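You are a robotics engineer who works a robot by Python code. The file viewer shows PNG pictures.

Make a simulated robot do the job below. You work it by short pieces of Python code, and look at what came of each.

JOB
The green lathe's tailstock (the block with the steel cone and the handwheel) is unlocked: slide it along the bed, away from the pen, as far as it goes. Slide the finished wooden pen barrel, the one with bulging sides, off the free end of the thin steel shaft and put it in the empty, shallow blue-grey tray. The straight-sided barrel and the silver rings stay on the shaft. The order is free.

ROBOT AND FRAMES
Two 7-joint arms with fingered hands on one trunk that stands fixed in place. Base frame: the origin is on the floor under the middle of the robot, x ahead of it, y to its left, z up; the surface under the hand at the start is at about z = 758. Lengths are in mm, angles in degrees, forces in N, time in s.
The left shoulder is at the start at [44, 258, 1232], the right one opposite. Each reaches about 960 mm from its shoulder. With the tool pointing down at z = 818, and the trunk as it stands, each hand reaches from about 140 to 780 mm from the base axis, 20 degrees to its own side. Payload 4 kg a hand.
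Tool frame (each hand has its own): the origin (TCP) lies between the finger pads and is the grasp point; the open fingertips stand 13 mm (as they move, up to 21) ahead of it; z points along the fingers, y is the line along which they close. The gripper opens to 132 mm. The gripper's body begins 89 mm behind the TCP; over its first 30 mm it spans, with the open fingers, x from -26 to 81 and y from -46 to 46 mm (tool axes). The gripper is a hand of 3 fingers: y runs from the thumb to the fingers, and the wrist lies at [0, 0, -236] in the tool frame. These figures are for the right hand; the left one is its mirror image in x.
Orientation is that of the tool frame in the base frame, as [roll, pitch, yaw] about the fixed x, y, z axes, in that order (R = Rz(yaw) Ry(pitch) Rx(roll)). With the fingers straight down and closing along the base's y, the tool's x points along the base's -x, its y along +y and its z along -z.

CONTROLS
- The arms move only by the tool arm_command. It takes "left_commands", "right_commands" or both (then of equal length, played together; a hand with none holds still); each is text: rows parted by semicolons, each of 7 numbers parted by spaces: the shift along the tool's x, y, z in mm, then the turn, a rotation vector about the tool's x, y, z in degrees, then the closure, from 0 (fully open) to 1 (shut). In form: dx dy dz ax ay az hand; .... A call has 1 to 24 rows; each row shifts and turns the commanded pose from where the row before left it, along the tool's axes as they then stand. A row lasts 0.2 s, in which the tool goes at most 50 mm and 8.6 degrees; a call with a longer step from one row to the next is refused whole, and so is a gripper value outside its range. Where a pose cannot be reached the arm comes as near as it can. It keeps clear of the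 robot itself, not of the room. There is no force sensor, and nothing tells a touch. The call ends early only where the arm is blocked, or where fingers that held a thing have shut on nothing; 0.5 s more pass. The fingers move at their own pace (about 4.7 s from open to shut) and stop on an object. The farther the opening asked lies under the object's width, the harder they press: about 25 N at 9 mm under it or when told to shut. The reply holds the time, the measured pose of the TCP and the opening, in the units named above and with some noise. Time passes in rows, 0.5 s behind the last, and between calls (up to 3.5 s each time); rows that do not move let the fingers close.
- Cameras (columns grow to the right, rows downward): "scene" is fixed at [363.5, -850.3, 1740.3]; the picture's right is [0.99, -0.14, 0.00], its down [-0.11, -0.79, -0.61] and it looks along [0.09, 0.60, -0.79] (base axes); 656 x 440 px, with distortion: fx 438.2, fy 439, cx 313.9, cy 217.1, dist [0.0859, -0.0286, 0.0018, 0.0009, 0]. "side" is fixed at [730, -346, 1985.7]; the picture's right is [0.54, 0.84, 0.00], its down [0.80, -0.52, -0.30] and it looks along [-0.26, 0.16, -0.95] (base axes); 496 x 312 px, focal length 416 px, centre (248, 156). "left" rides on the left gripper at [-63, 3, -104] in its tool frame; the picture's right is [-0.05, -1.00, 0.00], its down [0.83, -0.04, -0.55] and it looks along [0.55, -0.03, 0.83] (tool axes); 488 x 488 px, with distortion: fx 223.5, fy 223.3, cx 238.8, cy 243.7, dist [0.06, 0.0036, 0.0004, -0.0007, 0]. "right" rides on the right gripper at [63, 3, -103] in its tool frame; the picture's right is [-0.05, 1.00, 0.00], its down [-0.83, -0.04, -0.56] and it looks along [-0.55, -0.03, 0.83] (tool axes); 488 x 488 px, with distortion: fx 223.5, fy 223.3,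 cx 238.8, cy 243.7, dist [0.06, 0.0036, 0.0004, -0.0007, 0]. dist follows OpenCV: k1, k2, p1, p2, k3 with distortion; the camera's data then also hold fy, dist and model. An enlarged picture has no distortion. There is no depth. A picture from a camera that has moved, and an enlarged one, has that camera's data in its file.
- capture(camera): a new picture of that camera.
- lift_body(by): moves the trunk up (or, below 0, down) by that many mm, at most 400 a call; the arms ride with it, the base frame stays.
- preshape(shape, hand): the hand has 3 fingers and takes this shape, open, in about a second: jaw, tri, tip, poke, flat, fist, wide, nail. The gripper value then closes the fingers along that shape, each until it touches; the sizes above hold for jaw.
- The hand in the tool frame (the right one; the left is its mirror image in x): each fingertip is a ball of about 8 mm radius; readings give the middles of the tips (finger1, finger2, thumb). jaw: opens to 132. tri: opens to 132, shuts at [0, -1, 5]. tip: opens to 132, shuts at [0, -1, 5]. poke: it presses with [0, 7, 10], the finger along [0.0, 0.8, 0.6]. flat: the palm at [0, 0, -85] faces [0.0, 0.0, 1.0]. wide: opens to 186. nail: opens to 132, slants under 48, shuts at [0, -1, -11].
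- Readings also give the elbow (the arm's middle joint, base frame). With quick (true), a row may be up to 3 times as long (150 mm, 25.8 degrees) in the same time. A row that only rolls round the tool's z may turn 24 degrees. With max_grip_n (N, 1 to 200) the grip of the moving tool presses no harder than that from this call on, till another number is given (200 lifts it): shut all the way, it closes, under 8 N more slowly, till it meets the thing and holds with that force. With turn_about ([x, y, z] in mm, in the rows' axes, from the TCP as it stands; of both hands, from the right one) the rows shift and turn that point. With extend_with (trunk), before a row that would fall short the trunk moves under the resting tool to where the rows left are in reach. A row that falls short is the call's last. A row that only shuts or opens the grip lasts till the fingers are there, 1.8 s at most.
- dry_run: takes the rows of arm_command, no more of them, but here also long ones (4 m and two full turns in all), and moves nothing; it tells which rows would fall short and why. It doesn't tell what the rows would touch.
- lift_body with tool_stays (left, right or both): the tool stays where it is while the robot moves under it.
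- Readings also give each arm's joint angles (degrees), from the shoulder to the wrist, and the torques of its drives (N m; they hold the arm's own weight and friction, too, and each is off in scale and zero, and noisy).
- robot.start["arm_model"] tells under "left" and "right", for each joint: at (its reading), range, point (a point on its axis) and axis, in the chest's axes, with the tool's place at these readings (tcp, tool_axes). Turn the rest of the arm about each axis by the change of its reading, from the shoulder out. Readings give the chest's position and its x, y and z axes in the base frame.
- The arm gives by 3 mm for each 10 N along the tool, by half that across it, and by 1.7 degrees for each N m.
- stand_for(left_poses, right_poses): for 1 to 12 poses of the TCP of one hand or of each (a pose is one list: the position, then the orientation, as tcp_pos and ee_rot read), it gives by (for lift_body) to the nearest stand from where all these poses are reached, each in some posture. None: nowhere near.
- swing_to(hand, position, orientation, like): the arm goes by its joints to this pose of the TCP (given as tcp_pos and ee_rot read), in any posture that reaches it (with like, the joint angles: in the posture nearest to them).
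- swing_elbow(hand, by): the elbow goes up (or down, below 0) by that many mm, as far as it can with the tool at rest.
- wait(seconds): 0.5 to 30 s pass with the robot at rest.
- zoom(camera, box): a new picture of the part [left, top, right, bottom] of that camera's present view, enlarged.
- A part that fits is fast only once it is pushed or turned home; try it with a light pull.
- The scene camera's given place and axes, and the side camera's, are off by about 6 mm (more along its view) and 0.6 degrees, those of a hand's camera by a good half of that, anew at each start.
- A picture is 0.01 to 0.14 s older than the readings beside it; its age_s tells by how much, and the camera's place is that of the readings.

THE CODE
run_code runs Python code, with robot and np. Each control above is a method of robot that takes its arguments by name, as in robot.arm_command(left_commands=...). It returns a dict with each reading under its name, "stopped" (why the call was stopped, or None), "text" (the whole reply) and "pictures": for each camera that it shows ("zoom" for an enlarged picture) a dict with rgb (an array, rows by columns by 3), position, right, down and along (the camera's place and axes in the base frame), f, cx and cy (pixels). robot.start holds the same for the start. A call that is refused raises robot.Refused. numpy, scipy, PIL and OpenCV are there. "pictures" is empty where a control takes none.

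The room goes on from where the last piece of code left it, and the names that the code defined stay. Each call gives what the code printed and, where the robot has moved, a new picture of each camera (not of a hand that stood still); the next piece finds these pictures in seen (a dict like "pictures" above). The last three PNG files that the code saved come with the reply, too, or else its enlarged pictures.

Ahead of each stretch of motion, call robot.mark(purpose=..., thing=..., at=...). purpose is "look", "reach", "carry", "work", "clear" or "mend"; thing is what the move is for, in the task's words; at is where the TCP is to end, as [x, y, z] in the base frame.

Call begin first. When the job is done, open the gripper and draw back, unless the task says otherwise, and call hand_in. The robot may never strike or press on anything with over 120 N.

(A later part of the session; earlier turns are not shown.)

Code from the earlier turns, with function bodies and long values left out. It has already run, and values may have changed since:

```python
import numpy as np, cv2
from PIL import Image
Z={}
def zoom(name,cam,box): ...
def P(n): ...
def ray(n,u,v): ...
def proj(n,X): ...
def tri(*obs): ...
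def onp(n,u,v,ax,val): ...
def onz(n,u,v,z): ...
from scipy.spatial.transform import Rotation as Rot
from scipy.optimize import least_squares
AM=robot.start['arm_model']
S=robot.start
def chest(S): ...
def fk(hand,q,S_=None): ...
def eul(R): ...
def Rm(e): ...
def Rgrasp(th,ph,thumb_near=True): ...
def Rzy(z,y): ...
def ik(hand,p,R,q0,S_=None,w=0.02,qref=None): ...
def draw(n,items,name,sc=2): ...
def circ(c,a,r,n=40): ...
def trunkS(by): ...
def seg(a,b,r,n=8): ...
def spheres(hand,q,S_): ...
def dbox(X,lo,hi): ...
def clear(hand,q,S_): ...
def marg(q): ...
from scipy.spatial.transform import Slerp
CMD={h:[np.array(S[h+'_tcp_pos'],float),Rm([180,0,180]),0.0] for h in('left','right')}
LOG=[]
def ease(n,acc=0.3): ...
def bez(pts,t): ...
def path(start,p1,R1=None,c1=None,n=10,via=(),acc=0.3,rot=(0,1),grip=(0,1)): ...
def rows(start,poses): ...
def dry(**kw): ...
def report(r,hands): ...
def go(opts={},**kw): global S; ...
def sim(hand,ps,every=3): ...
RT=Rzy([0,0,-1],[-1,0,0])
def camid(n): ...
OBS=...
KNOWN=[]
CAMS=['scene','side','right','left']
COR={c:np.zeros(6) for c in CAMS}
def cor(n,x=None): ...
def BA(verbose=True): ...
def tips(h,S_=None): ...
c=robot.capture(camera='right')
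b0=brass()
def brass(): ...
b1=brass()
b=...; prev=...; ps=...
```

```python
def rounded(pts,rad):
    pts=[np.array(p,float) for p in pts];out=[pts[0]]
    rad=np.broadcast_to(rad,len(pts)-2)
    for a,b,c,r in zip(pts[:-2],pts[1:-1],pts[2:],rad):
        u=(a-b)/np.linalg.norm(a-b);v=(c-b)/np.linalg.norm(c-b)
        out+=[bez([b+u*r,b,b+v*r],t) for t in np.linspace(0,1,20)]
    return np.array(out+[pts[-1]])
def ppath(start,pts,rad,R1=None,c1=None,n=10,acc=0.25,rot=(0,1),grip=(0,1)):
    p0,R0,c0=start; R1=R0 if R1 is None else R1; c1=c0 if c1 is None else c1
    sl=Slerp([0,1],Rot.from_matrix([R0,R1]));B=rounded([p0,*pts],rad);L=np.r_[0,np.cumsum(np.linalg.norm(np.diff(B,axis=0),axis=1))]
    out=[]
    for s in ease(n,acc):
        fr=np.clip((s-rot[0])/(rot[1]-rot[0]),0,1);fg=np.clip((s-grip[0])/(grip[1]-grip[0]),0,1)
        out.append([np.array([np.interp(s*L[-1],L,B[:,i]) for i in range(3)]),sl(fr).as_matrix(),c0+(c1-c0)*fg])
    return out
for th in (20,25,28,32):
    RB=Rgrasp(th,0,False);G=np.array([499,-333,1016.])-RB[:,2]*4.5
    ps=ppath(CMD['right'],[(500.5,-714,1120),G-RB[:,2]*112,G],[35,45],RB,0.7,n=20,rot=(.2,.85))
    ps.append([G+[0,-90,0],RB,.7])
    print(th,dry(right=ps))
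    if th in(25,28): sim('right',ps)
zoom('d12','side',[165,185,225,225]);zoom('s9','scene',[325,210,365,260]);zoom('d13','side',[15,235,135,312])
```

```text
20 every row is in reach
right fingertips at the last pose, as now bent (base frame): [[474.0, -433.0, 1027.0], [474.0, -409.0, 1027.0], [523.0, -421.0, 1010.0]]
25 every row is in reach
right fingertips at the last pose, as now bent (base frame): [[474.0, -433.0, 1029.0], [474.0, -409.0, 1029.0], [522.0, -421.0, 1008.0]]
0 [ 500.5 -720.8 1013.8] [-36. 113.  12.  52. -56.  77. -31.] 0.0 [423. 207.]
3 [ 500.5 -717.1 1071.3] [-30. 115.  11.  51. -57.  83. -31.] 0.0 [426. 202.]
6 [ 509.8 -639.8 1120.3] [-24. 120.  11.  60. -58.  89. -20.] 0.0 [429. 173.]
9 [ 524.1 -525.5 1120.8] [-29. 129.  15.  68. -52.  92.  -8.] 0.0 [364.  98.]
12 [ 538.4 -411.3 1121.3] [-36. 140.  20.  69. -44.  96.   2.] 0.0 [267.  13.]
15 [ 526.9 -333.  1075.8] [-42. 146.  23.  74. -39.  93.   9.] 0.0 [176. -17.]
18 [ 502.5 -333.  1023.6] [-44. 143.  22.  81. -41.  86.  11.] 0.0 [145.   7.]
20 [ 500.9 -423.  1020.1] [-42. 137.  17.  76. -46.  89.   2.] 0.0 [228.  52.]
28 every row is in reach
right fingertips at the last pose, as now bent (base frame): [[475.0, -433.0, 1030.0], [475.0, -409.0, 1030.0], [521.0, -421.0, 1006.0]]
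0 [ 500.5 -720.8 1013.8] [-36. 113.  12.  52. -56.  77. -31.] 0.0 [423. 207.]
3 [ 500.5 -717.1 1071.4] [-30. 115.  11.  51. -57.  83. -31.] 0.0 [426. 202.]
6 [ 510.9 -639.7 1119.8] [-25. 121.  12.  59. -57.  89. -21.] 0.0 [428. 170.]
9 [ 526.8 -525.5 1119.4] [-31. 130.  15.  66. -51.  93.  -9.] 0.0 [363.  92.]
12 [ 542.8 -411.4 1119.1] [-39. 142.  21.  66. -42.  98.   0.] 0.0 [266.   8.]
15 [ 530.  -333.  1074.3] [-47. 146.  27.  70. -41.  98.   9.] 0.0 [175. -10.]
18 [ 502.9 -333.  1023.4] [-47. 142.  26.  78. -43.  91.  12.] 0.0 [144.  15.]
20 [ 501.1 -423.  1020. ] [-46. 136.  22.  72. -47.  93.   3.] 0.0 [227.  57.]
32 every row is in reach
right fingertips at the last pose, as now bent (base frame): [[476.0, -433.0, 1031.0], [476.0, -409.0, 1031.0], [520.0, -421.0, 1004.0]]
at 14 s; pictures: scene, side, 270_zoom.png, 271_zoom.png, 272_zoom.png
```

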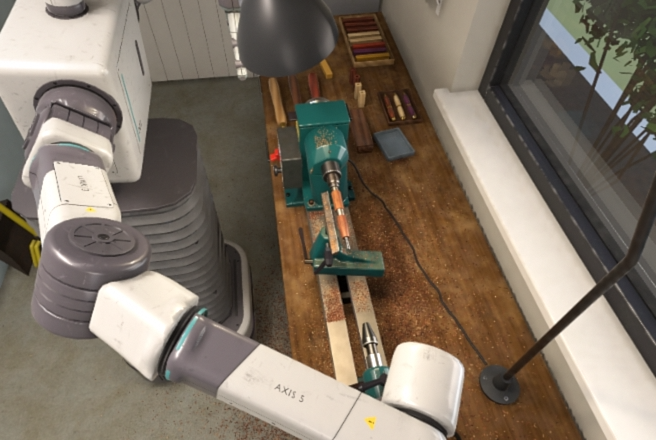

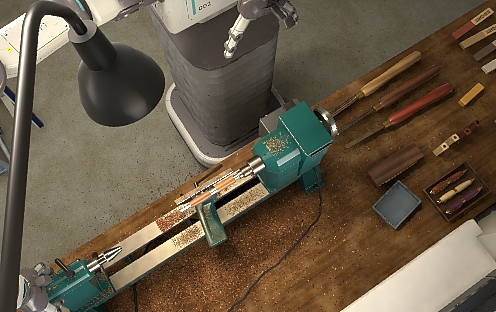

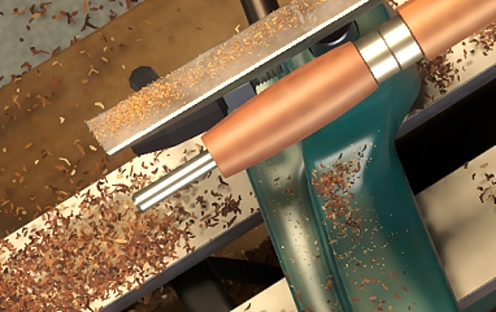

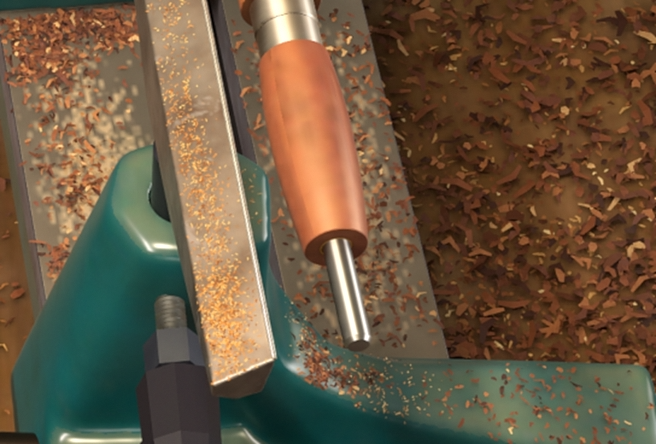

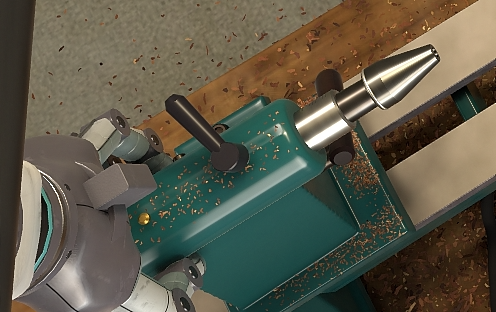

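```python
def toolcam(n,h,S_):
    p=cor(n);R=Rm(S_[h+'_ee_rot']);t=np.array(S_[h+'_tcp_pos'])
    p['position']=R.T@(p['position']-t)
    for k in('right','down','along'):p[k]=R.T@p[k]
    return p
p=toolcam('rc','right',LOG[2]);print('gap37',onp(p,335,201,0,21),onp(p,403,236,0,23),onp(p,171,233,0,10),onp(p,96,277,0,12))
p=toolcam('ra','right',LOG[0]);print('gap84',onp(p,384,203,0,21),onp(p,449,246,0,23),onp(p,129,236,0,10),onp(p,66,287,0,12))
p=toolcam('right0','right',robot.start);print('gap132',onp(p,417,202,0,21),onp(p,447,243,0,23),onp(p,92,238,0,10),onp(p,80,281,0,12))
print('shaft end',tri((cor('d12'),136,203),(cor('s9'),358,345)))
print('brass now',onz(cor('d13'),144,218,1041),'cone tip',onz(cor('d13'),435,53,1016))
zoom('s10','scene',[215,0,355,100]);zoom('d14','side',[50,10,190,135])
```

```text
gap37 [21.  42.  -6.3] [ 23.   50.7 -40.5] [ 10.  -35.3  -9.8] [ 12.  -53.  -42.1]
gap84 [ 21.   60.2 -12.8] [ 23.   58.7 -48.1] [ 10.  -54.5 -11.9] [ 12.  -59.7 -47.3]
gap132 [ 21.   72.7 -10.9] [ 23.   59.2 -44.9] [ 10.  -74.6 -11.7] [ 12.  -59.9 -44.2]
shaft end (array([ 498.9, -386.4, 1016. ]), array([0.2, 0.2]))
brass now [ 498.8 -708.3 1041. ] cone tip [ 499.5 -543.  1016. ]
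at 14 s; pictures: 274_zoom.png, 275_zoom.png
```

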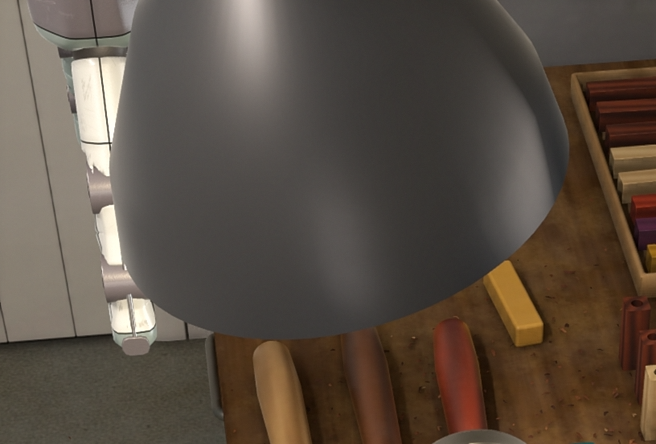

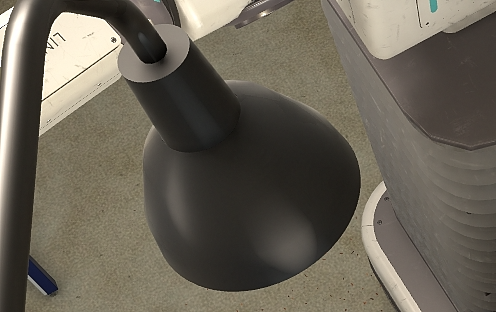

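```python
sp=[(125,265),(150,298),(200,323),(280,339),(360,332),(440,306),(510,258),(550,210),(569,150)]
dp=[(150,228),(170,266),(200,285),(237,291),(290,281),(330,250),(353,213),(360,175),(352,148)]
rays=[ray(cor('s10'),*a) for a in sp]+[ray(cor('d14'),*a) for a in dp]
def f(x):
    n=np.array([x[3],x[4],1]);n=n/np.linalg.norm(n)
    return [np.linalg.norm(o+d*((x[:3]-o)@n)/(d@n)-x[:3])-x[5] for o,d in rays]
r_=least_squares(f,[402,-347,1440,-.2,0,62]);print(np.round(r_.x,2).tolist(),np.abs(r_.fun).max())
LC=r_.x[:3];LN=np.array([*r_.x[3:5],1]);LN/=np.linalg.norm(LN);LR=r_.x[5]
def dlamp(X):
    h=(X-LC)@LN;rr=np.linalg.norm(X-LC-np.outer(h,LN),axis=1)
    return np.hypot(np.maximum(0,-h),np.maximum(0,rr-LR))
def clear(hand,q,S_):
    sp=spheres(hand,q,S_);X=np.array([s[0] for s in sp]);r=np.array([s[1] for s in sp])
    hs=min((dbox(X,[438,-80,760],[562,8,1070])-r).min(),(dbox(X,[460,-168,760],[539,-70,1055])-r).min(),(dbox(X,[455,8,970],[542,50,1060])-r).min())
    return hs,(dlamp(X)-r).min()
def ikz(hand,p,R,q0,ez,S_=None):
    rg=np.array(AM[hand]['range'])
    def f(q):
        pp,RR,pts,_=fk(hand,q,S_)
        return np.r_[pp-p,Rot.from_matrix(R.T@RR).as_rotvec()*300,0.05*(pts[3][2]-ez),0.001*(q-q0)]
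    r=least_squares(f,np.clip(q0,rg[:,0]+.1,rg[:,1]-.1),bounds=(rg[:,0],rg[:,1]),max_nfev=300)
    return r.x,np.linalg.norm(r.fun[:6])
for th in (22,28):
    RB=Rgrasp(th,0,False);G=np.array([499,-333,1016.])-RB[:,2]*4.5
    for off in (0,50):
        q=np.array([-40,140,22,80,-41,90,11.])
        for ez in (1370,1340,1310,1280,1250):
            q,e=ikz('right',G-RB[:,2]*off,RB,q,ez);print(th,off,ez,q.round(),round(e,1),fk('right',q)[2][3],np.round(clear('right',q,S)))
```

```text
[400.87, -350.93, 1441.91, -0.15, -0.07, 62.52] 1.369397517179472
22 0 1370 [-46. 137.  30.  83. -50.  87.  16.] 0.0 [ 268.2 -476.5 1370. ] [138.  55.]
22 0 1340 [-52. 132.  41.  82. -57.  92.  20.] 0.0 [ 266.4 -494.4 1340. ] [138.  84.]
22 0 1310 [-59. 128.  53.  82. -64.  96.  22.] 0.0 [ 265.3 -506.9 1310. ] [138. 109.]
22 0 1280 [-66. 126.  63.  81. -69. 100.  24.] 0.0 [ 264.9 -513.4 1286.9] [138. 127.]
22 0 1250 [-66. 126.  64.  81. -69. 100.  24.] 0.0 [ 264.8 -513.4 1286.9] [138. 127.]
22 50 1370 [-47. 137.  36.  77. -51.  94.  16.] 0.0 [ 270.8 -473.9 1370. ] [162.  44.]
22 50 1340 [-53. 133.  49.  77. -58.  99.  19.] 0.0 [ 271.8 -489.3 1340. ] [162.  70.]
22 50 1310 [-61. 130.  61.  76. -65. 104.  22.] 0.0 [ 273.6 -499.5 1310. ] [162.  94.]
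22 50 1280 [-66. 129.  69.  76. -69. 107.  23.] 0.0 [ 274.8 -503.2 1293.1] [162. 107.]
22 50 1250 [-66. 129.  69.  76. -69. 107.  23.] 0.0 [ 274.8 -503.2 1293.1] [162. 107.]
28 0 1370 [-48. 141.  27.  78. -44.  91.  13.] 0.0 [ 286.8 -456.2 1370. ] [137.  44.]
28 0 1340 [-54. 136.  39.  77. -52.  96.  17.] 0.0 [ 284.2 -476.8 1340. ] [137.  75.]
28 0 1310 [-61. 132.  51.  76. -60. 100.  20.] 0.0 [ 282.4 -491.1 1310. ] [137. 103.]
28 0 1280 [-66. 130.  60.  76. -64. 104.  21.] 0.0 [ 281.5 -497.5 1290.4] [137. 121.]
28 0 1250 [-66. 130.  60.  76. -64. 104.  21.] 0.0 [ 281.5 -497.6 1290.4] [137. 121.]
28 50 1370 [-49. 142.  32.  71. -45.  98.  12.] 0.0 [ 292.2 -449.6 1370. ] [161.  33.]
28 50 1340 [-55. 138.  45.  70. -54. 103.  16.] 0.0 [ 292.2 -467.8 1340. ] [161.  63.]
28 50 1310 [-63. 134.  59.  69. -62. 108.  19.] 0.0 [ 293.1 -479.8 1310. ] [161.  90.]
28 50 1280 [-66. 133.  65.  69. -65. 110.  20.] 0.0 [ 293.6 -483.5 1296.8] [161. 102.]
28 50 1250 [-66. 133.  65.  69. -65. 110.  20.] 0.0 [ 293.6 -483.5 1296.8] [161. 102.]
at 14 s; pictures: none, as the robot has not moved
```

```python
def simq(hand,ps,q,S_,every=4):
    mn=np.array([1e9,1e9])
    for i,(p,R,c) in enumerate(ps):
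        q,e=ik(hand,p,R,q,S_);cl=clear(hand,q,S_);mn=np.minimum(mn,cl)
        if i%every==every-1 or i==len(ps)-1: print(' ',i,p,q.round(),round(e,1),np.round(cl),fk(hand,q,S_)[2][3].round())
    print('min',mn);return q
def Rz(a): return Rot.from_euler('z',a,degrees=True).as_matrix()
def Rleft(hd,pitch):
    p=np.radians(pitch);return Rz(hd)@Rzy([np.cos(p),0,-np.sin(p)],[0,1,0])
St=trunkS(-50)
RB=Rgrasp(27,0,False);G=np.array([499,-333,1016.])-RB[:,2]*4.5
ps=ppath(CMD['right'],[(500.5,-714,1115),(515,-500,1115)],[35],Rgrasp(15,0,False),0.7,n=12,rot=(.3,1))
q=simq('right',ps,np.array(S['right_joint angles']),S)
st=[ps[-1][0]+[0,0,-50],ps[-1][1],.7]
ps=ppath(st,[G-RB[:,2]*45,G],[20],RB,.7,n=12,rot=(0,.7))
q=simq('right',ps,q,St)
ps=path(ps[-1],G+[0,-90,0],n=4);q=simq('right',ps,q,St)
H=np.array([590,-270,1110.]);RH=Rz(-35)@Rgrasp(12,0,False)
ps=path(ps[-1],H,RH,n=12,via=[G+[20,-90,80]]);qr=simq('right',ps,q,St)
RL=Rleft(-35,12)
ps=ppath([CMD['left'][0]+[0,0,-50],CMD['left'][1],0],[H-RL[:,2]*90,H],[30],RL,n=16,rot=(0,.7));ql=simq('left',ps,np.array(S['left_joint angles']),St)
a=spheres('left',ql,St);b=spheres('right',qr,St);print('arms',min(np.linalg.norm(x[0]-y[0])-x[1]-y[1] for x in a for y in b))
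RP=Rleft(9,78)
ps=ppath(ps[-1],[(755,130,1110),(767,152,780)],[150],RP,n=24,rot=(0.1,.85));simq('left',ps,ql,St)
```

```text
3 [ 500.6 -713.3 1094.9] [-28. 116.  11.  51. -57.  86. -30.] 0.0 [422. 211.] [ 160. -559. 1343.]
  7 [ 509.2 -585.2 1115. ] [-26. 124.  12.  65. -56.  91. -14.] 0.0 [410. 152.] [ 177. -534. 1382.]
  11 [ 515. -500. 1115.] [-30. 131.  15.  71. -51.  93.  -5.] 0.0 [332.  95.] [ 205. -508. 1399.]
min [331.5  94.8]
  3 [ 517.2 -443.2 1063.3] [-27. 134.  17.  76. -48.  96.   2.] 0.0 [257.  86.] [ 232. -495. 1354.]
  7 [ 520.7 -352.3 1060.7] [-34. 143.  22.  76. -40.  99.   9.] 0.0 [174.  42.] [ 276. -451. 1360.]
  11 [ 501. -333. 1020.] [-35. 142.  22.  83. -41.  93.  13.] 0.0 [137.  55.] [ 276. -457. 1354.]
min [136.8  41.1]
  3 [ 501. -423. 1020.] [-33. 136.  17.  78. -46.  96.   3.] 0.0 [222.  90.] [ 255. -486. 1342.]
min [149.3  60.1]
  3 [ 521.2 -404.1 1067.6] [-30. 138.  18.  75. -41.  97.  12.] 0.0 [228.  65.] [ 250. -477. 1359.]
  7 [ 566.4 -320.9 1104. ] [-30. 145.  21.  74. -33.  91.  33.] 0.0 [194.  11.] [ 265. -441. 1381.]
  11 [ 590. -270. 1110.] [-33. 147.  29.  74. -35.  87.  48.] 0.0 [173.   6.] [ 280. -430. 1376.]
min [173.5   3.1]
  3 [ 375.6  -97.5 1193.8] [124.  10. -74.  97. -80.  99.  -6.] 0.0 [210. 173.] [ 369.  286. 1325.]
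  7 [ 458.3 -168.4 1156. ] [ 123.   10.  -83.  111. -118.   77.   -5.] 0.0 [126. 194.] [ 373.  290. 1317.]
  11 [ 543.8 -237.7 1122. ] [ 116.    5.  -95.  105. -154.   63.    3.] 0.0 [ 49. 225.] [ 391.  255. 1276.]
  15 [ 590. -270. 1110.] [ 114.   -0.  -96.   94. -155.   56.    0.] 0.0 [ 45. 217.] [ 394.  226. 1260.]
min [ 45.  172.6]
arms 55.652614686781604
  3 [ 610.1 -221.3 1110. ] [ 115.    8.  -98.   99. -155.   53.    0.] 0.0 [ 37. 248.] [ 394.  273. 1263.]
  7 [ 665.4  -87.2 1110. ] [ 120.   23. -100.   97. -127.   48.  -16.] 0.0 [ 51. 321.] [ 370.  362. 1285.]
  11 [ 725.3   57.8 1098.6] [ 118.   32. -100.   83.  -99.   57.  -42.] 0.0 [120. 416.] [ 354.  413. 1269.]
  15 [759.6 138.4 977.1] [ 109.   27. -103.   62.  -90.   67.  -50.] 0.0 [152. 518.] [ 378.  385. 1221.]
  19 [765.1 148.5 832.6] [  95.   16. -105.   41.  -87.   68.  -55.] 0.0 [149. 602.] [ 400.  321. 1147.]
  23 [767. 152. 780.] [  91.   13. -106.   35.  -87.   64.  -57.] 0.0 [152. 612.] [ 399.  306. 1117.]
min [ 36.  218.8]
at 14 s; pictures: none, as the robot has not moved
```

```python
robot.mark(purpose='clear',thing='tailstock',at=[500,-713,1100])
p0=CMD['right'][0]
ps=[[p0+[0,4,0],RT,0.7],[p0+[0,8,0],RT,0.6],[p0+[0,8,0],RT,0.45]]
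ps+=ppath(ps[-1],[(500.5,-713,1120),(512,-490,1122)],[35],Rgrasp(18,0,False),0.68,n=14,rot=(.3,1),grip=(.35,1))
print(dry(right=ps))
r=go(right=ps)
Z['rd']=robot.capture(camera='right')['pictures']['right']
u,v=proj('rd',[499,-320,1016]);zoom('rd1','right',[u-55,v-60,u+55,v+50])
if not r['stopped']:
    robot.mark(purpose='reach',thing='finished wooden pen barrel',at=[501,-333,1020])
    r=robot.lift_body(by=-70);S=r;print(r['text'])
    Z['re']=robot.capture(camera='right')['pictures']['right']
    u,v=proj('re',[499,-320,1016]);zoom('re1','right',[u-55,v-60,u+55,v+50])
```

```text
every row is in reach
right fingertips at the last pose, as now bent (base frame): [[485.0, -500.0, 1128.0], [485.0, -476.0, 1128.0], [535.0, -488.0, 1112.0]]
t 18.8 stopped None
right [510.2, -487.1, 1124.3] [162.0, 0.1, -90.0] err [-1.8  2.9  2.3] [0.1 0.  0. ] gap 42.3 [[12.0, 30.5, 5.2], [-12.3, 29.2, 5.3], [0.2, -30.7, 4.3]]
  q [-29.8, 132.6, 16.0, 70.8, -49.7, 96.6, -3.8] tau [18.57, 9.83, 9.26, -3.87, 0.54, 0.36, 0.25] elbow [207.4, -503.8, 1406.1] chest [9.3, -2.1, 1235.4]
time: 20.2
left_tcp_pos: [333.1, -62.9, 1193.9]
left_ee_rot: [179.9, -0.1, -180.0]
left_finger_gap: 132.0
left_shape: jaw
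left_fingertips: [[-11.0, 74.2, 5.5], [12.1, 73.9, 4.9], [-0.1, -75.3, 4.6]]
left_joint angles: [119.7, 7.7, -66.8, 93.8, -68.0, 112.9, 4.5]
left_joint torques: [16.69, 2.13, 7.99, -3.23, 0.61, -0.03, -0.01]
left_elbow: [388.6, 274.7, 1279.3]
right_tcp_pos: [510.6, -487.7, 1056.8]
right_ee_rot: [162.2, 0.2, -90.0]
right_finger_gap: 42.3
right_shape: jaw
right_fingertips: [[12.0, 30.5, 5.2], [-12.3, 29.2, 5.3], [0.2, -30.7, 4.3]]
right_joint angles: [-16.2, 133.7, 7.0, 77.8, -46.8, 94.1, -4.2]
right_joint torques: [16.07, 11.03, 8.92, -4.07, 0.49, 0.28, 0.24]
right_elbow: [205.8, -502.2, 1349.8]
trunk travel left (down, up): [-192.0, 269.0]
chest position: [36.7, -1.9, 1161.2]
chest axes: [[0.9818, 0.0005, -0.1901], [-0.0001, 1.0, 0.002], [0.1901, -0.0019, 0.9818]]
at 20 s; pictures: scene, right, left, side, 279_zoom.png, 282_zoom.png
```

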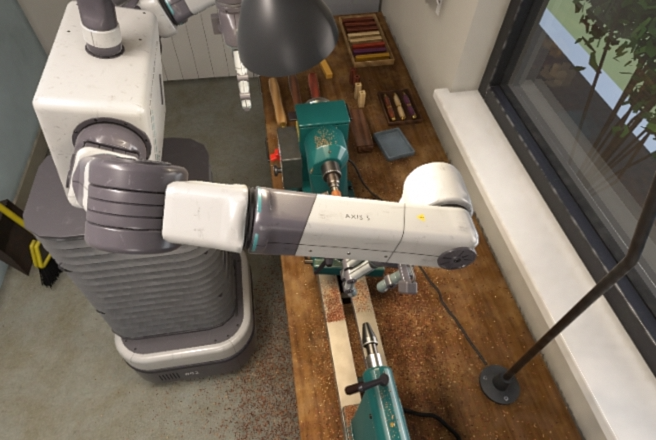

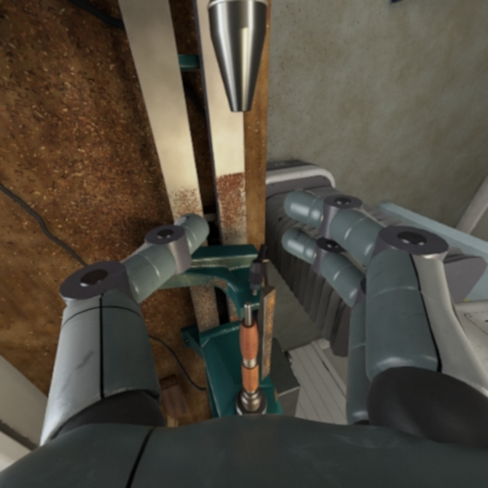

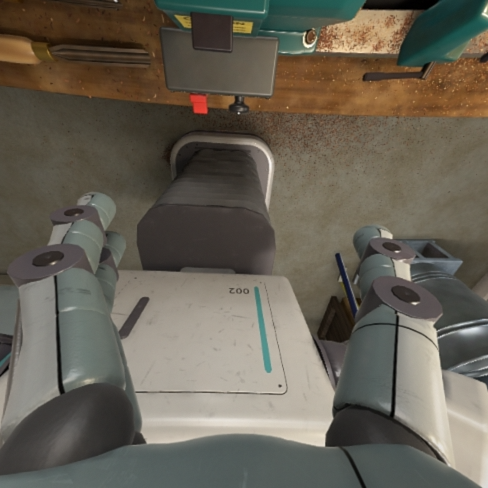

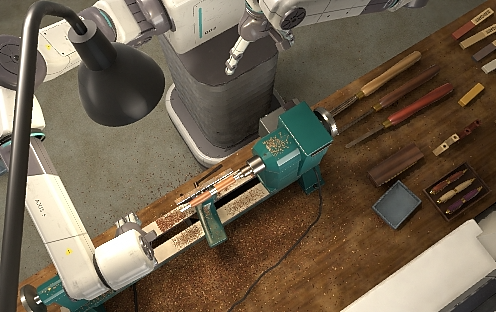

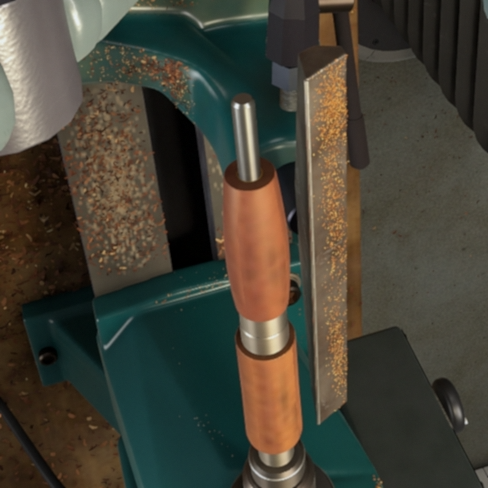

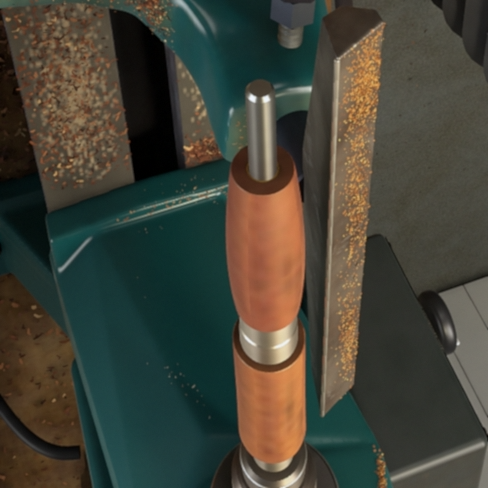

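```python
for h in CMD: CMD[h][0]=CMD[h][0]+[0,0,-70]
S_re=S
OBS['shaft']=[('d12',136,203),('s9',358,345),('rd1',243,99),('re1',260,89)]
OBS['bend']+=[('rd1',250,174),('re1',263,169)]
OBS['rest1']+=[('rd1',306,79),('re1',335,60)]
OBS['rest2']+=[('rd1',319,425),('re1',323,416)]
OBS['rest3']+=[('rd1',348,54),('re1',385,22)]
OBS['rest4']+=[('rd1',346,402),('re1',354,385)]
OBS['brass']+=[('rb1',250,245)]
def state(n): return n[:2] if camid(n) in('right','left') and n[1].isalpha() and not n.endswith('t0') else n[0]+'0'
def BA(verbose=True):
    names=list(OBS);X0=[tri(*OBS[k])[0] for k in names]
    sts=sorted({state(o[0]) for k in names for o in OBS[k] if camid(o[0]) in('right','left')});o0=24+3*len(names)
    sig=np.array([[4,4,7,.4,.4,.4]]*2+[[2,2,3,.25,.25,.25]]*2).ravel()
    def res1(n,u,v,X,C,s=0.25):
        p=cor(n,C[camid(n)]);d=(X-p['position'])@p['along'];return (proj(p,X)-[u,v])/np.hypot(1.2,s*p['f']/d)
    def f(x):
        C={c:x[6*i:6*i+6] for i,c in enumerate(CAMS)};o=[x[:24]/sig];D={s:x[o0+3*i:o0+3*i+3] for i,s in enumerate(sts)}
        for j,k in enumerate(names):
            for n,u,v in OBS[k]: o.append(res1(n,u,v,x[24+3*j:27+3*j]-D.get(state(n),0),C))
        for n,u,v,X in KNOWN: o.append(res1(n,u,v,np.array(X),C,1.0))
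        o.append(x[o0:]/0.6)
        return np.concatenate(o)
    r=least_squares(f,np.r_[np.zeros(24),np.ravel(X0),np.zeros(3*len(sts))],loss='soft_l1')
    for i,c in enumerate(CAMS): COR[c]=r.x[6*i:6*i+6]
    PT={k:r.x[24+3*j:27+3*j] for j,k in enumerate(names)}
    sd=np.sqrt(np.diag(np.linalg.inv(r.jac.T@r.jac)))
    if verbose:
        print({c:np.round(v,2).tolist() for c,v in COR.items()},'sd right',sd[12:18],'rms',np.sqrt(np.mean(r.fun[24:]**2)),'max',np.abs(r.fun).max());print(sts,r.x[o0:].reshape(-1,3))
        for j,k in enumerate(names): print(k,PT[k],sd[24+3*j:27+3*j])
    return PT
PT=BA()
RB=Rgrasp(27,0,False);G=np.array([499,-333,1016.])-RB[:,2]*4.5
ps=ppath(CMD['right'],[G-RB[:,2]*42,G],[20],RB,.7,n=12,rot=(0,.7))
q=simq('right',ps,np.array(S['right_joint angles']),S,2)
```

```text
{'scene': [-2.13, -0.49, 2.86, 0.27, 0.26, 0.04], 'side': [-2.3, 1.94, 2.84, 0.04, -0.04, -0.13], 'right': [-3.27, 1.0, -2.07, -0.04, -0.22, -0.14], 'left': [-0.0, 0.0, -0.0, 0.0, -0.0, 0.0]} sd right [1.3 1.4 1.8 0.2 0.2 0.2] rms 0.3540832206168227 max 1.6374948297783747
['r0', 'ra', 'rb', 'rd', 're'] [[-0.  -0.   0.1]
 [-0.   0.2  0.2]
 [-0.1 -0.3 -0.2]
 [-0.3 -0.1 -0.4]
 [ 0.8  0.2  0.2]]
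brass [ 498.8 -537.6 1045.3] [1.  0.8 2.2]
bend [ 499.1 -360.6 1020.1] [1.  1.  2.2]
hubtop [ 499.2 -480.2 1066. ] [1.  1.  2.2]
rest1 [ 480.7 -386.5 1017.3] [0.9 0.9 2.2]
rest2 [ 482.9 -233.  1017.8] [1.2 1.6 2.3]
rest3 [ 466.6 -387.9 1011.9] [0.9 0.9 2.2]
rest4 [ 470.1 -232.3 1011.9] [1.2 2.  2.4]
bed1 [ 448.5 -771.6  867.1] [1.7 2.2 4.4]
bed2 [ 487.3 -772.   868.1] [1.8 2.1 4.2]
bed3 [ 512.3 -772.6  865.4] [1.8 2.1 4.2]
lampbase [ 800.5 -603.7  764. ] [4.8 2.1 6.7]
tray1 [712.8 198.9 773.8] [3. 6. 7.]
tray2 [797.6 213.6 774.8] [3.4 6.4 7.3]
tray3 [818.6  98.4 776.6] [3.2 5.2 6.7]
tray4 [732.   81.1 777. ] [2.8 4.9 6.3]
nipple [ 499.3 -153.5 1057.9] [1.5 2.3 2.9]
shaft [ 498.9 -387.1 1019.8] [0.9 1.  2.2]
  1 [ 512.7 -475.9 1052.5] [-19. 135.   8.  77. -46.  94.  -4.] 0.0 [284.  97.] [ 222. -494. 1351.]
  3 [ 514.7 -437.  1053.8] [-22. 139.  10.  78. -42.  95.  -0.] 0.0 [248.  74.] [ 238. -478. 1357.]
  5 [ 516.9 -394.5 1055.3] [-24. 143.  13.  78. -39.  96.   3.] 0.0 [209.  53.] [ 256. -458. 1361.]
  7 [ 519.1 -352.1 1056.8] [-27. 146.  15.  78. -35.  98.   6.] 0.0 [172.  35.] [ 273. -438. 1364.]
  9 [ 507.5 -333.  1032.6] [-27. 146.  16.  83. -35.  94.   9.] 0.0 [143.  40.] [ 274. -439. 1362.]
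  11 [ 501. -333. 1020.] [-27. 145.  16.  85. -36.  92.  10.] 0.0 [137.  46.] [ 273. -443. 1360.]
min [136.8  33.9]
at 20 s; pictures: none, as the robot has not moved
```

```python
G=np.array([499.2,-334,1020.5])-RB[:,2]*4.5
for dz in (0,-45):
    q=np.array(S['right_joint angles']);q,e=ikz('right',*fk('right',q)[:2],q,1350+dz);print('dz',dz,q)
    ps=ppath(CMD['right'],[G-RB[:,2]*38,G],[20],RB,.7,n=12,rot=(0,.7));q=simq('right',ps,q,S,8)
    ps=path(ps[-1],G+[0,-92,0],n=4);q=simq('right',ps,q,S)
    H=np.array([600,-310,1095.]);RH=Rz(-35)@Rgrasp(15,0,False)
    ps=path(ps[-1],H,RH,n=12,via=[G+[40,-92,70]]);qr=simq('right',ps,q,S)
RL=Rleft(-35,15)
ps=ppath(CMD['left'],[H-RL[:,2]*90,H],[30],RL,n=16,rot=(0,.7));ql=simq('left',ps,np.array(S['left_joint angles']),S)
a=spheres('left',ql,S);b=spheres('right',qr,S);print('arms',min(np.linalg.norm(x[0]-y[0])-x[1]-y[1] for x in a for y in b))
print(dry(left=ps))
```

```text
dz 0 [-16.4 133.2   7.8  77.7 -47.4  94.5  -3.9]
  7 [ 517.6 -355.7 1057.5] [-27. 146.  16.  78. -36.  98.   6.] 0.0 [175.  38.] [ 271. -442. 1362.]
  11 [ 501.2 -334.  1024.5] [-27. 145.  16.  85. -36.  93.  10.] 0.0 [140.  46.] [ 271. -444. 1360.]
min [139.5  34.4]
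  3 [ 501.2 -426.  1024.5] [-26. 139.  11.  79. -42.  96.   1.] 0.0 [226.  81.] [ 253. -474. 1347.]
min [152.1  50.5]
  3 [ 528.1 -414.6 1061.5] [-25. 142.  12.  74. -37.  98.   8.] 0.0 [237.  62.] [ 257. -463. 1355.]
  7 [ 577.2 -351.8 1092. ] [-27. 147.  15.  70. -29.  94.  27.] 0.0 [214.  27.] [ 275. -435. 1365.]
  11 [ 600. -310. 1095.] [-30. 147.  23.  69. -30.  91.  41.] 0.0 [193.  27.] [ 285. -432. 1357.]
min [193.4  26.2]
dz -45 [-22.7 123.6  24.7  76.4 -59.4 102.1   1.5]
  7 [ 517.6 -355.7 1057.5] [-33. 138.  30.  77. -46. 104.  13.] 0.0 [175.  78.] [ 273. -475. 1325.]
  11 [ 501.2 -334.  1024.5] [-34. 137.  30.  83. -47.  99.  17.] 0.0 [140.  89.] [ 273. -479. 1319.]
min [139.5  75. ]
  3 [ 501.2 -426.  1024.5] [-32. 130.  26.  77. -53. 103.   7.] 0.0 [226. 123.] [ 249. -507. 1306.]
min [152.1  93.9]
  3 [ 528.1 -414.6 1061.5] [-31. 133.  27.  72. -48. 104.  14.] 0.0 [237. 101.] [ 256. -495. 1317.]
  7 [ 577.2 -351.8 1092. ] [-33. 140.  30.  68. -40.  98.  33.] 0.0 [214.  61.] [ 278. -464. 1333.]
  11 [ 600. -310. 1095.] [-33. 143.  31.  68. -37.  93.  44.] 0.0 [193.  45.] [ 288. -447. 1339.]
min [193.4  45.1]
  3 [ 376.8 -105.4 1176.4] [122.   6. -69.  96. -84. 104.  -5.] 0.0 [194. 163.] [ 387.  268. 1286.]
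  7 [ 461.9 -192.1 1143.9] [ 122.    6.  -79.  106. -118.   81.   -9.] 0.0 [125. 175.] [ 390.  263. 1281.]
  11 [ 550.3 -275.2 1111.3] [ 116.   -1.  -91.   97. -149.   63.   -5.] 0.0 [ 54. 204.] [ 400.  223. 1245.]
  15 [ 600. -310. 1095.] [ 113.   -6.  -92.   84. -150.   55.   -8.] 0.0 [ 54. 205.] [ 399.  191. 1227.]
min [ 54.4 161. ]
arms 55.653593013350246
every row is in reach
left fingertips at the last pose, as now bent (base frame): [[647.0, -253.0, 1106.0], [642.0, -250.0, 1083.0], [559.0, -373.0, 1095.0]]
at 20 s; pictures: scene, side
```

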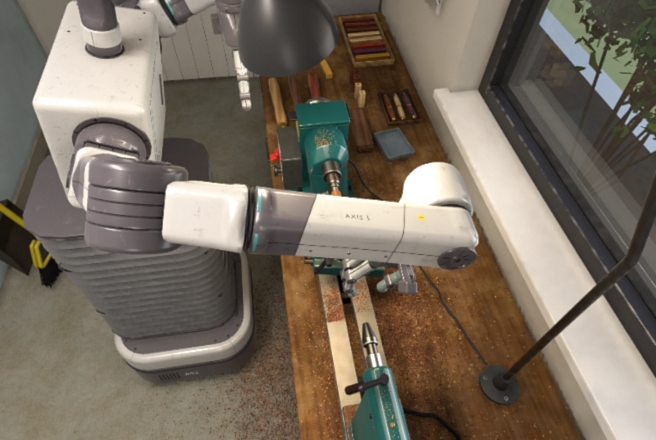

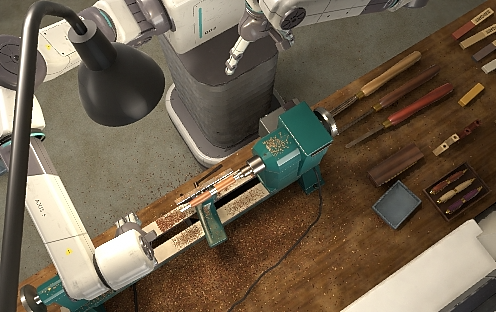

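```python
robot.mark(purpose='reach',thing='finished wooden pen barrel',at=[501,-334,1024])
S=robot.swing_elbow(hand='right',by=-45);report(S,['right'])
off=np.array(S['right_tcp_pos'])-CMD['right'][0]
ps=ppath(CMD['right'],[G-RB[:,2]*36-off,G-RB[:,2]*12-off],[22],RB,.7,n=11,rot=(0,.7),acc=.35)
t=dry(right=ps);print(t)
if t.startswith('every') and not S['stopped']:
    r=go(right=ps);S_rf=S
    Z['rf']=robot.capture(camera='right')['pictures']['right']
    zoom('rf1','right',[165,135,345,315]);zoom('s11','scene',[310,195,380,270]);zoom('d15','side',[165,165,255,225])
```

```text
t 21.3 stopped None
right [510.1, -487.7, 1054.5] [162.1, 0.1, -89.9] err [-1.9  2.3  2.5] [ 0.1 -0.1  0.1] gap 42.3 [[12.0, 30.5, 5.2], [-12.3, 29.2, 5.3], [0.2, -30.7, 4.3]]
  q [-22.9, 124.1, 24.0, 76.2, -58.9, 101.6, 1.3] tau [16.51, 11.94, 10.22, -2.65, 0.66, 0.31, 0.16] elbow [205.8, -530.1, 1306.5] chest [37.7, -2.1, 1162.7]
every row is in reach
right fingertips at the last pose, as now bent (base frame): [[479.0, -346.0, 1044.0], [478.0, -322.0, 1043.0], [532.0, -334.0, 1018.0]]
t 23.8 stopped None
right [506.3, -333.9, 1035.7] [153.0, 0.0, -90.2] err [-2.3  2.4  3. ] [-0.   0.  -0.2] gap 41.2 [[12.4, 28.3, 5.3], [-12.3, 28.3, 4.8], [-0.2, -29.2, 4.4]]
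  q [-32.7, 137.5, 30.0, 82.6, -45.5, 99.8, 16.7] tau [19.87, 5.39, 9.81, -3.09, 0.62, 0.44, 0.23] elbow [270.9, -473.6, 1325.0] chest [38.2, -1.7, 1162.7]
at 24 s; pictures: scene, right, side, 290_zoom.png, 291_zoom.png, 292_zoom.png
```

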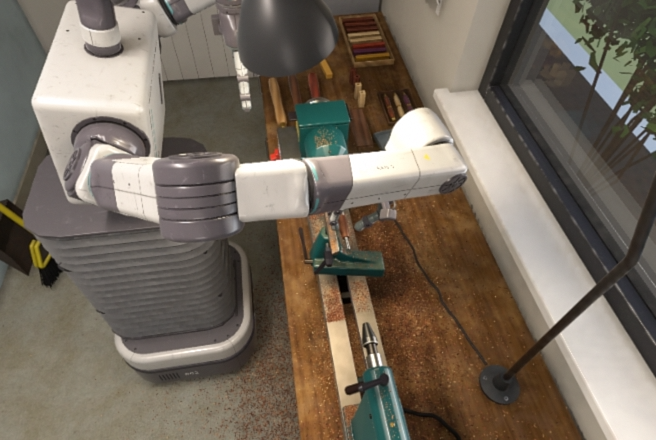

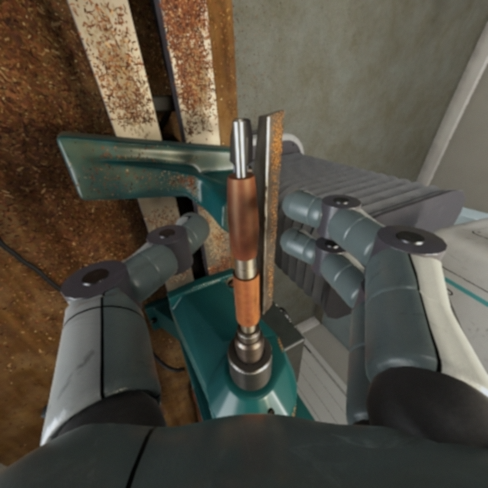

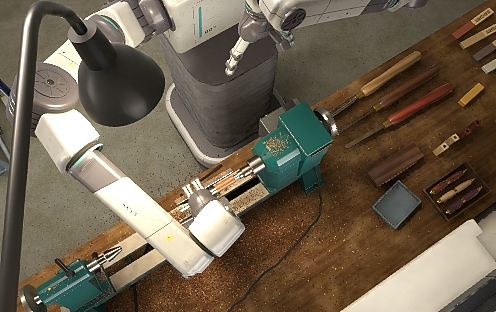

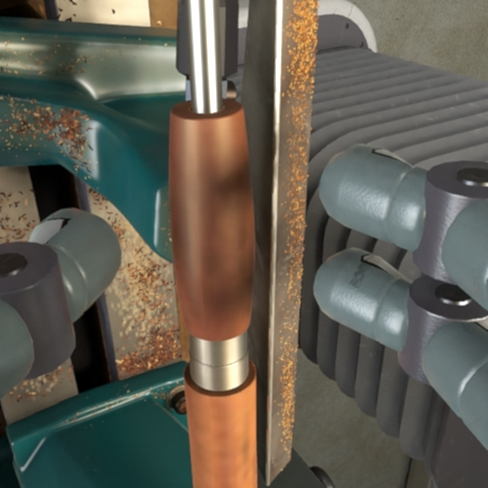

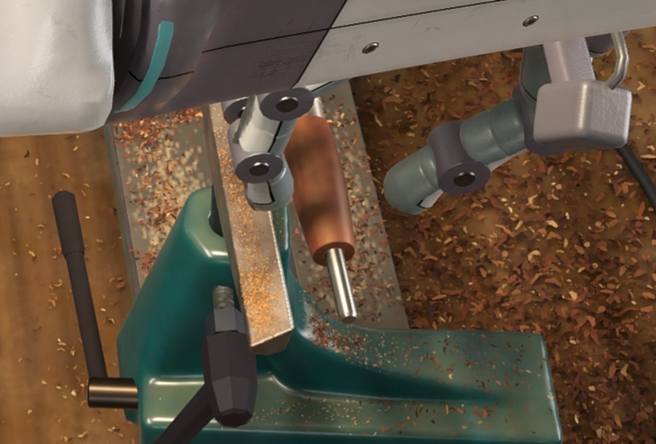

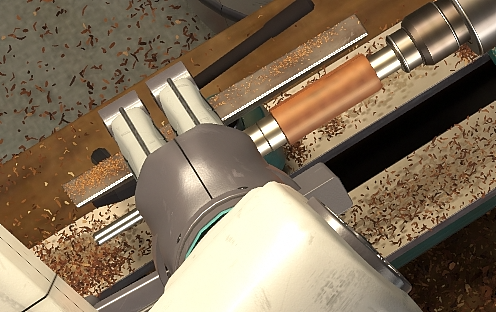

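```python
OBS['bend']+=[('rf1',207,109),('s11',334,251)]
OBS['rest2']+=[('rf1',271,484)];OBS['rest4']+=[('rf1',291,457)]
OBS['thumbball']=[('rf1',77,254),('s11',409,189)]
OBS['f1ball']=[('rf1',362,188),('s11',270,188)]
OBS['f1cap']=[('rf1',473,176),('s11',259,167)];OBS['tcap']=[('rf1',8,264),('s11',464,179)]
PT=BA();T=tips('right');print(T)
KNOWN=[('rf1',362,188,T[0]),('rf1',351,285,T[1]),('rf1',77,254,T[2]),('s11',409,189,T[2]),('s11',270,188,T[0])]
PT=BA()
def barrel(c,a):
    a=np.array(a,float);return [(circ(np.array(c)+a*s,a,r),(0,255,0)) for s,r in((-26.5,7.4),(0,10),(26.5,8.0))]
for n in('rf1','s11'):
    p=cor(n);draw(p,[(circ(t,t-p['position'],8),(255,0,0)) for t in T]+barrel(PT['bend']+[0,26.5,0],[0,1,0]),n+'.png',2)
```

```text
{'scene': [-2.26, 0.99, 0.54, 0.4, 0.27, 0.05], 'side': [-1.76, 1.81, 0.16, 0.04, -0.01, -0.16], 'right': [-3.77, 0.39, -2.85, -0.13, -0.18, -0.06], 'left': [0.0, 0.0, 0.0, -0.0, 0.0, -0.0]} sd right [1.2 1.2 1.6 0.1 0.2 0.2] rms 0.44114925676238154 max 1.8844657441101398
['r0', 'ra', 'rb', 'rd', 're', 'rf'] [[-0.1  0.   0.2]
 [ 0.   0.3  0.2]
 [-0.1 -0.3 -0.2]
 [-0.2  0.1 -0.1]
 [ 0.9  0.3  0.4]
 [-0.1 -0.4 -0.3]]
brass [ 499.1 -537.7 1044.7] [0.9 0.8 1.8]
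bend [ 499.6 -360.  1019.8] [0.9 0.8 1.7]
hubtop [ 499.6 -480.1 1065.6] [0.9 0.9 1.9]
rest1 [ 481.  -386.1 1017. ] [0.9 0.8 1.7]
rest2 [ 483.3 -232.2 1018.1] [1.1 1.2 1.8]
rest3 [ 466.8 -387.5 1011.7] [0.9 0.8 1.8]
rest4 [ 470.5 -231.5 1012.1] [1.1 1.6 1.8]
bed1 [ 448.7 -772.4  865.7] [1.6 2.  4.1]
bed2 [ 487.7 -772.7  866.7] [1.6 2.  3.9]
bed3 [ 512.8 -773.4  864.1] [1.7 2.  3.8]
lampbase [ 801.2 -603.8  764.3] [4.6 1.9 6.4]
tray1 [713.7 200.3 775.3] [2.7 5.4 6.5]
tray2 [798.6 215.  776.4] [3.  5.8 6.9]
tray3 [819.8  99.8 777.7] [2.8 4.7 6.2]
tray4 [733.   82.5 778. ] [2.5 4.3 5.8]
nipple [ 499.7 -152.5 1058.3] [1.4 1.9 2.6]
shaft [ 499.3 -386.7 1019.5] [0.9 0.8 1.8]
thumbball [ 531.  -334.2 1016.2] [1.  1.4 2.4]
f1ball [ 478.9 -346.7 1044.1] [1.  1.  1.8]
f1cap [ 473.2 -354.7 1064.9] [1.  0.9 1.8]
tcap [ 546.6 -344.8 1032.3] [1.  1.6 2.6]
[[ 478.6 -346.2 1043.8]
 [ 478.9 -321.5 1044.3]
 [ 530.3 -333.8 1018.5]]
{'scene': [-2.3, 0.74, 0.19, 0.42, 0.26, 0.01], 'side': [-1.76, 1.64, -0.36, 0.07, -0.0, -0.19], 'right': [-3.56, 0.98, -3.12, -0.12, -0.14, -0.09], 'left': [-0.0, 0.0, -0.0, -0.0, 0.0, -0.0]} sd right [0.7 0.7 1.1 0.1 0.1 0.2] rms 0.4629479967188291 max 1.7791003289079141
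['r0', 'ra', 'rb', 'rd', 're', 'rf'] [[-0.3  0.1  0.1]
 [ 0.2  0.4  0.4]
 [ 0.  -0.3 -0.2]
 [-0.2  0.2 -0.1]
 [ 0.9  0.3  0.4]
 [-0.3 -0.3 -0.3]]
brass [ 499.  -537.3 1045.2] [0.6 0.7 1.3]
bend [ 499.4 -359.6 1020.4] [0.5 0.7 1.1]
hubtop [ 499.5 -479.7 1066.2] [0.7 0.9 1.4]
rest1 [ 480.7 -385.7 1017.6] [0.5 0.7 1.1]
rest2 [ 483.  -231.7 1018.7] [0.8 1.2 1.3]
rest3 [ 466.6 -387.1 1012.3] [0.5 0.7 1.2]
rest4 [ 470.2 -230.9 1012.6] [0.8 1.5 1.3]
bed1 [ 448.8 -771.8  866.3] [1.4 2.  3.8]
bed2 [ 487.7 -772.1  867.4] [1.5 1.9 3.6]
bed3 [ 512.8 -772.7  864.7] [1.5 1.9 3.5]
lampbase [ 801.3 -603.   764.5] [4.5 1.7 6.1]
tray1 [713.1 201.  776.2] [2.4 5.2 6.2]
tray2 [798.  215.7 777.4] [2.8 5.6 6.5]
tray3 [819.2 100.5 778.7] [2.6 4.5 5.9]
tray4 [732.5  83.2 778.9] [2.2 4.2 5.5]
nipple [ 499.4 -152.  1059. ] [1.1 1.8 2.2]
shaft [ 499.1 -386.2 1020. ] [0.6 0.8 1.2]
thumbball [ 530.8 -333.7 1016.6] [0.7 1.3 2.1]
f1ball [ 478.7 -346.3 1044.7] [0.7 0.9 1.3]
f1cap [ 472.9 -354.3 1065.4] [0.7 0.8 1.2]
tcap [ 546.4 -344.2 1032.7] [0.7 1.5 2.4]
at 24 s; pictures: rf1.png, s11.png
```

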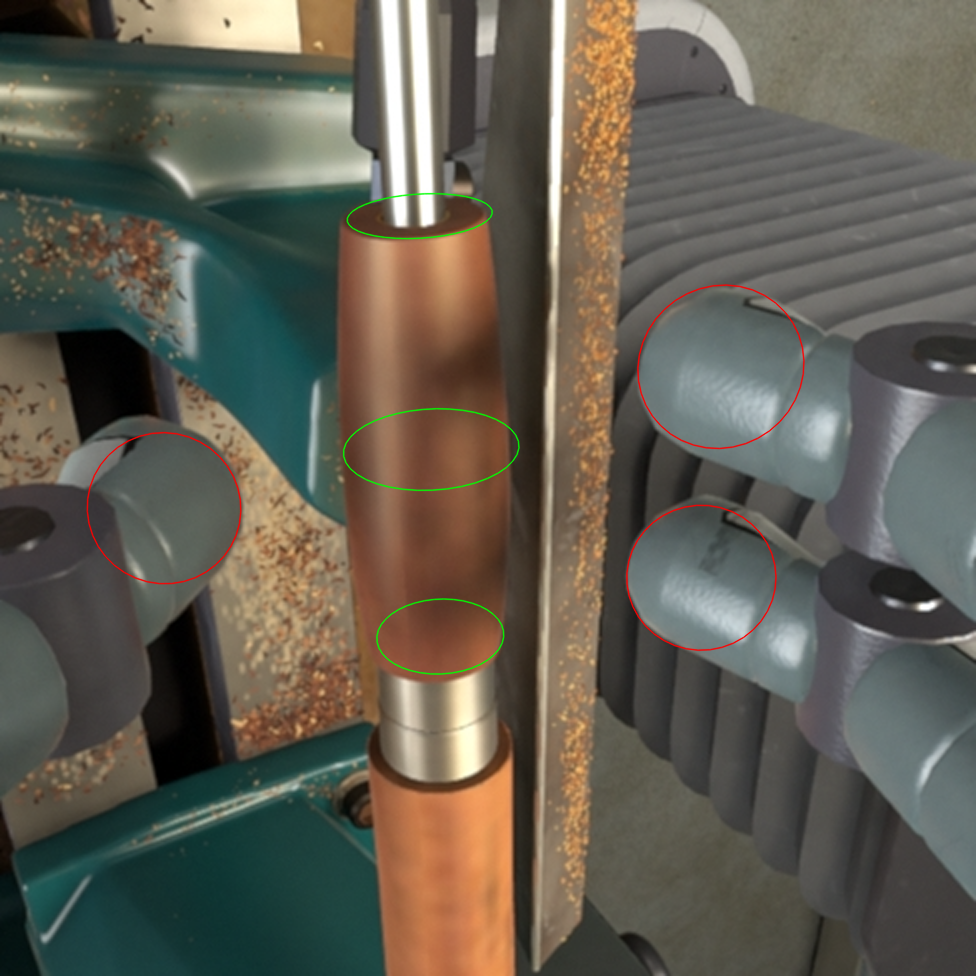

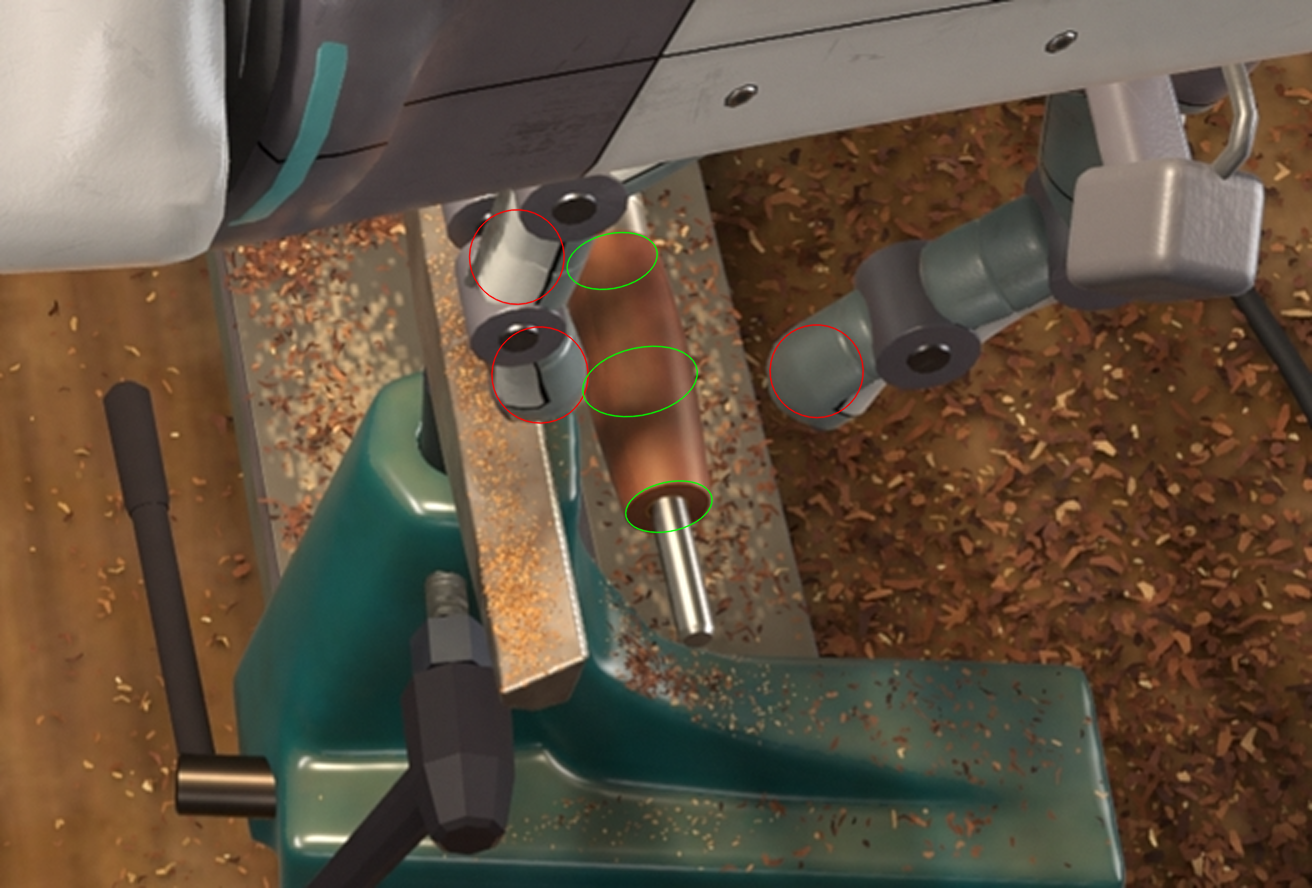

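```python
RB=Rgrasp(32,0,False);BC=np.array([499.5,-332.8,1020.3]);off=np.array([-2.3,2.3,2.7])
G=BC-RB@[0,-0.4,4.3]
ps=path(CMD['right'],G-off,RB,0.76,n=4,acc=.35);ps+=[[ps[-1][0],RB,0.76],[ps[-1][0],RB,1.0]]
r=go({'max_grip_n':12},right=ps);S_rg=S
Z['rg']=robot.capture(camera='right')['pictures']['right']
zoom('rg1','right',[165,135,345,315]);zoom('s12','scene',[310,195,380,270])
print(G,tips('right'))
```

```text
t 26.0 stopped None
right [502.5, -331.9, 1022.7] [147.8, 0.1, -90.2] err [-1.2  3.2  1.2] [ 0.1  0.2 -0.2] gap 13.2 [[11.9, 14.4, 5.5], [-11.5, 13.5, 5.0], [0.5, -15.6, 3.3]]
  q [-35.9, 139.2, 29.5, 80.4, -43.5, 102.2, 15.5] tau [20.12, 5.55, 9.85, -3.45, 0.78, 0.77, 0.2] elbow [285.4, -469.1, 1320.4] chest [37.5, -1.9, 1162.0]
[ 501.4 -332.8 1024.2] [[ 487.3 -343.8 1025.7]
 [ 488.5 -320.4 1025.7]
 [ 513.9 -332.4 1011.6]]
at 26 s; pictures: scene, right, side, 296_zoom.png, 297_zoom.png
```

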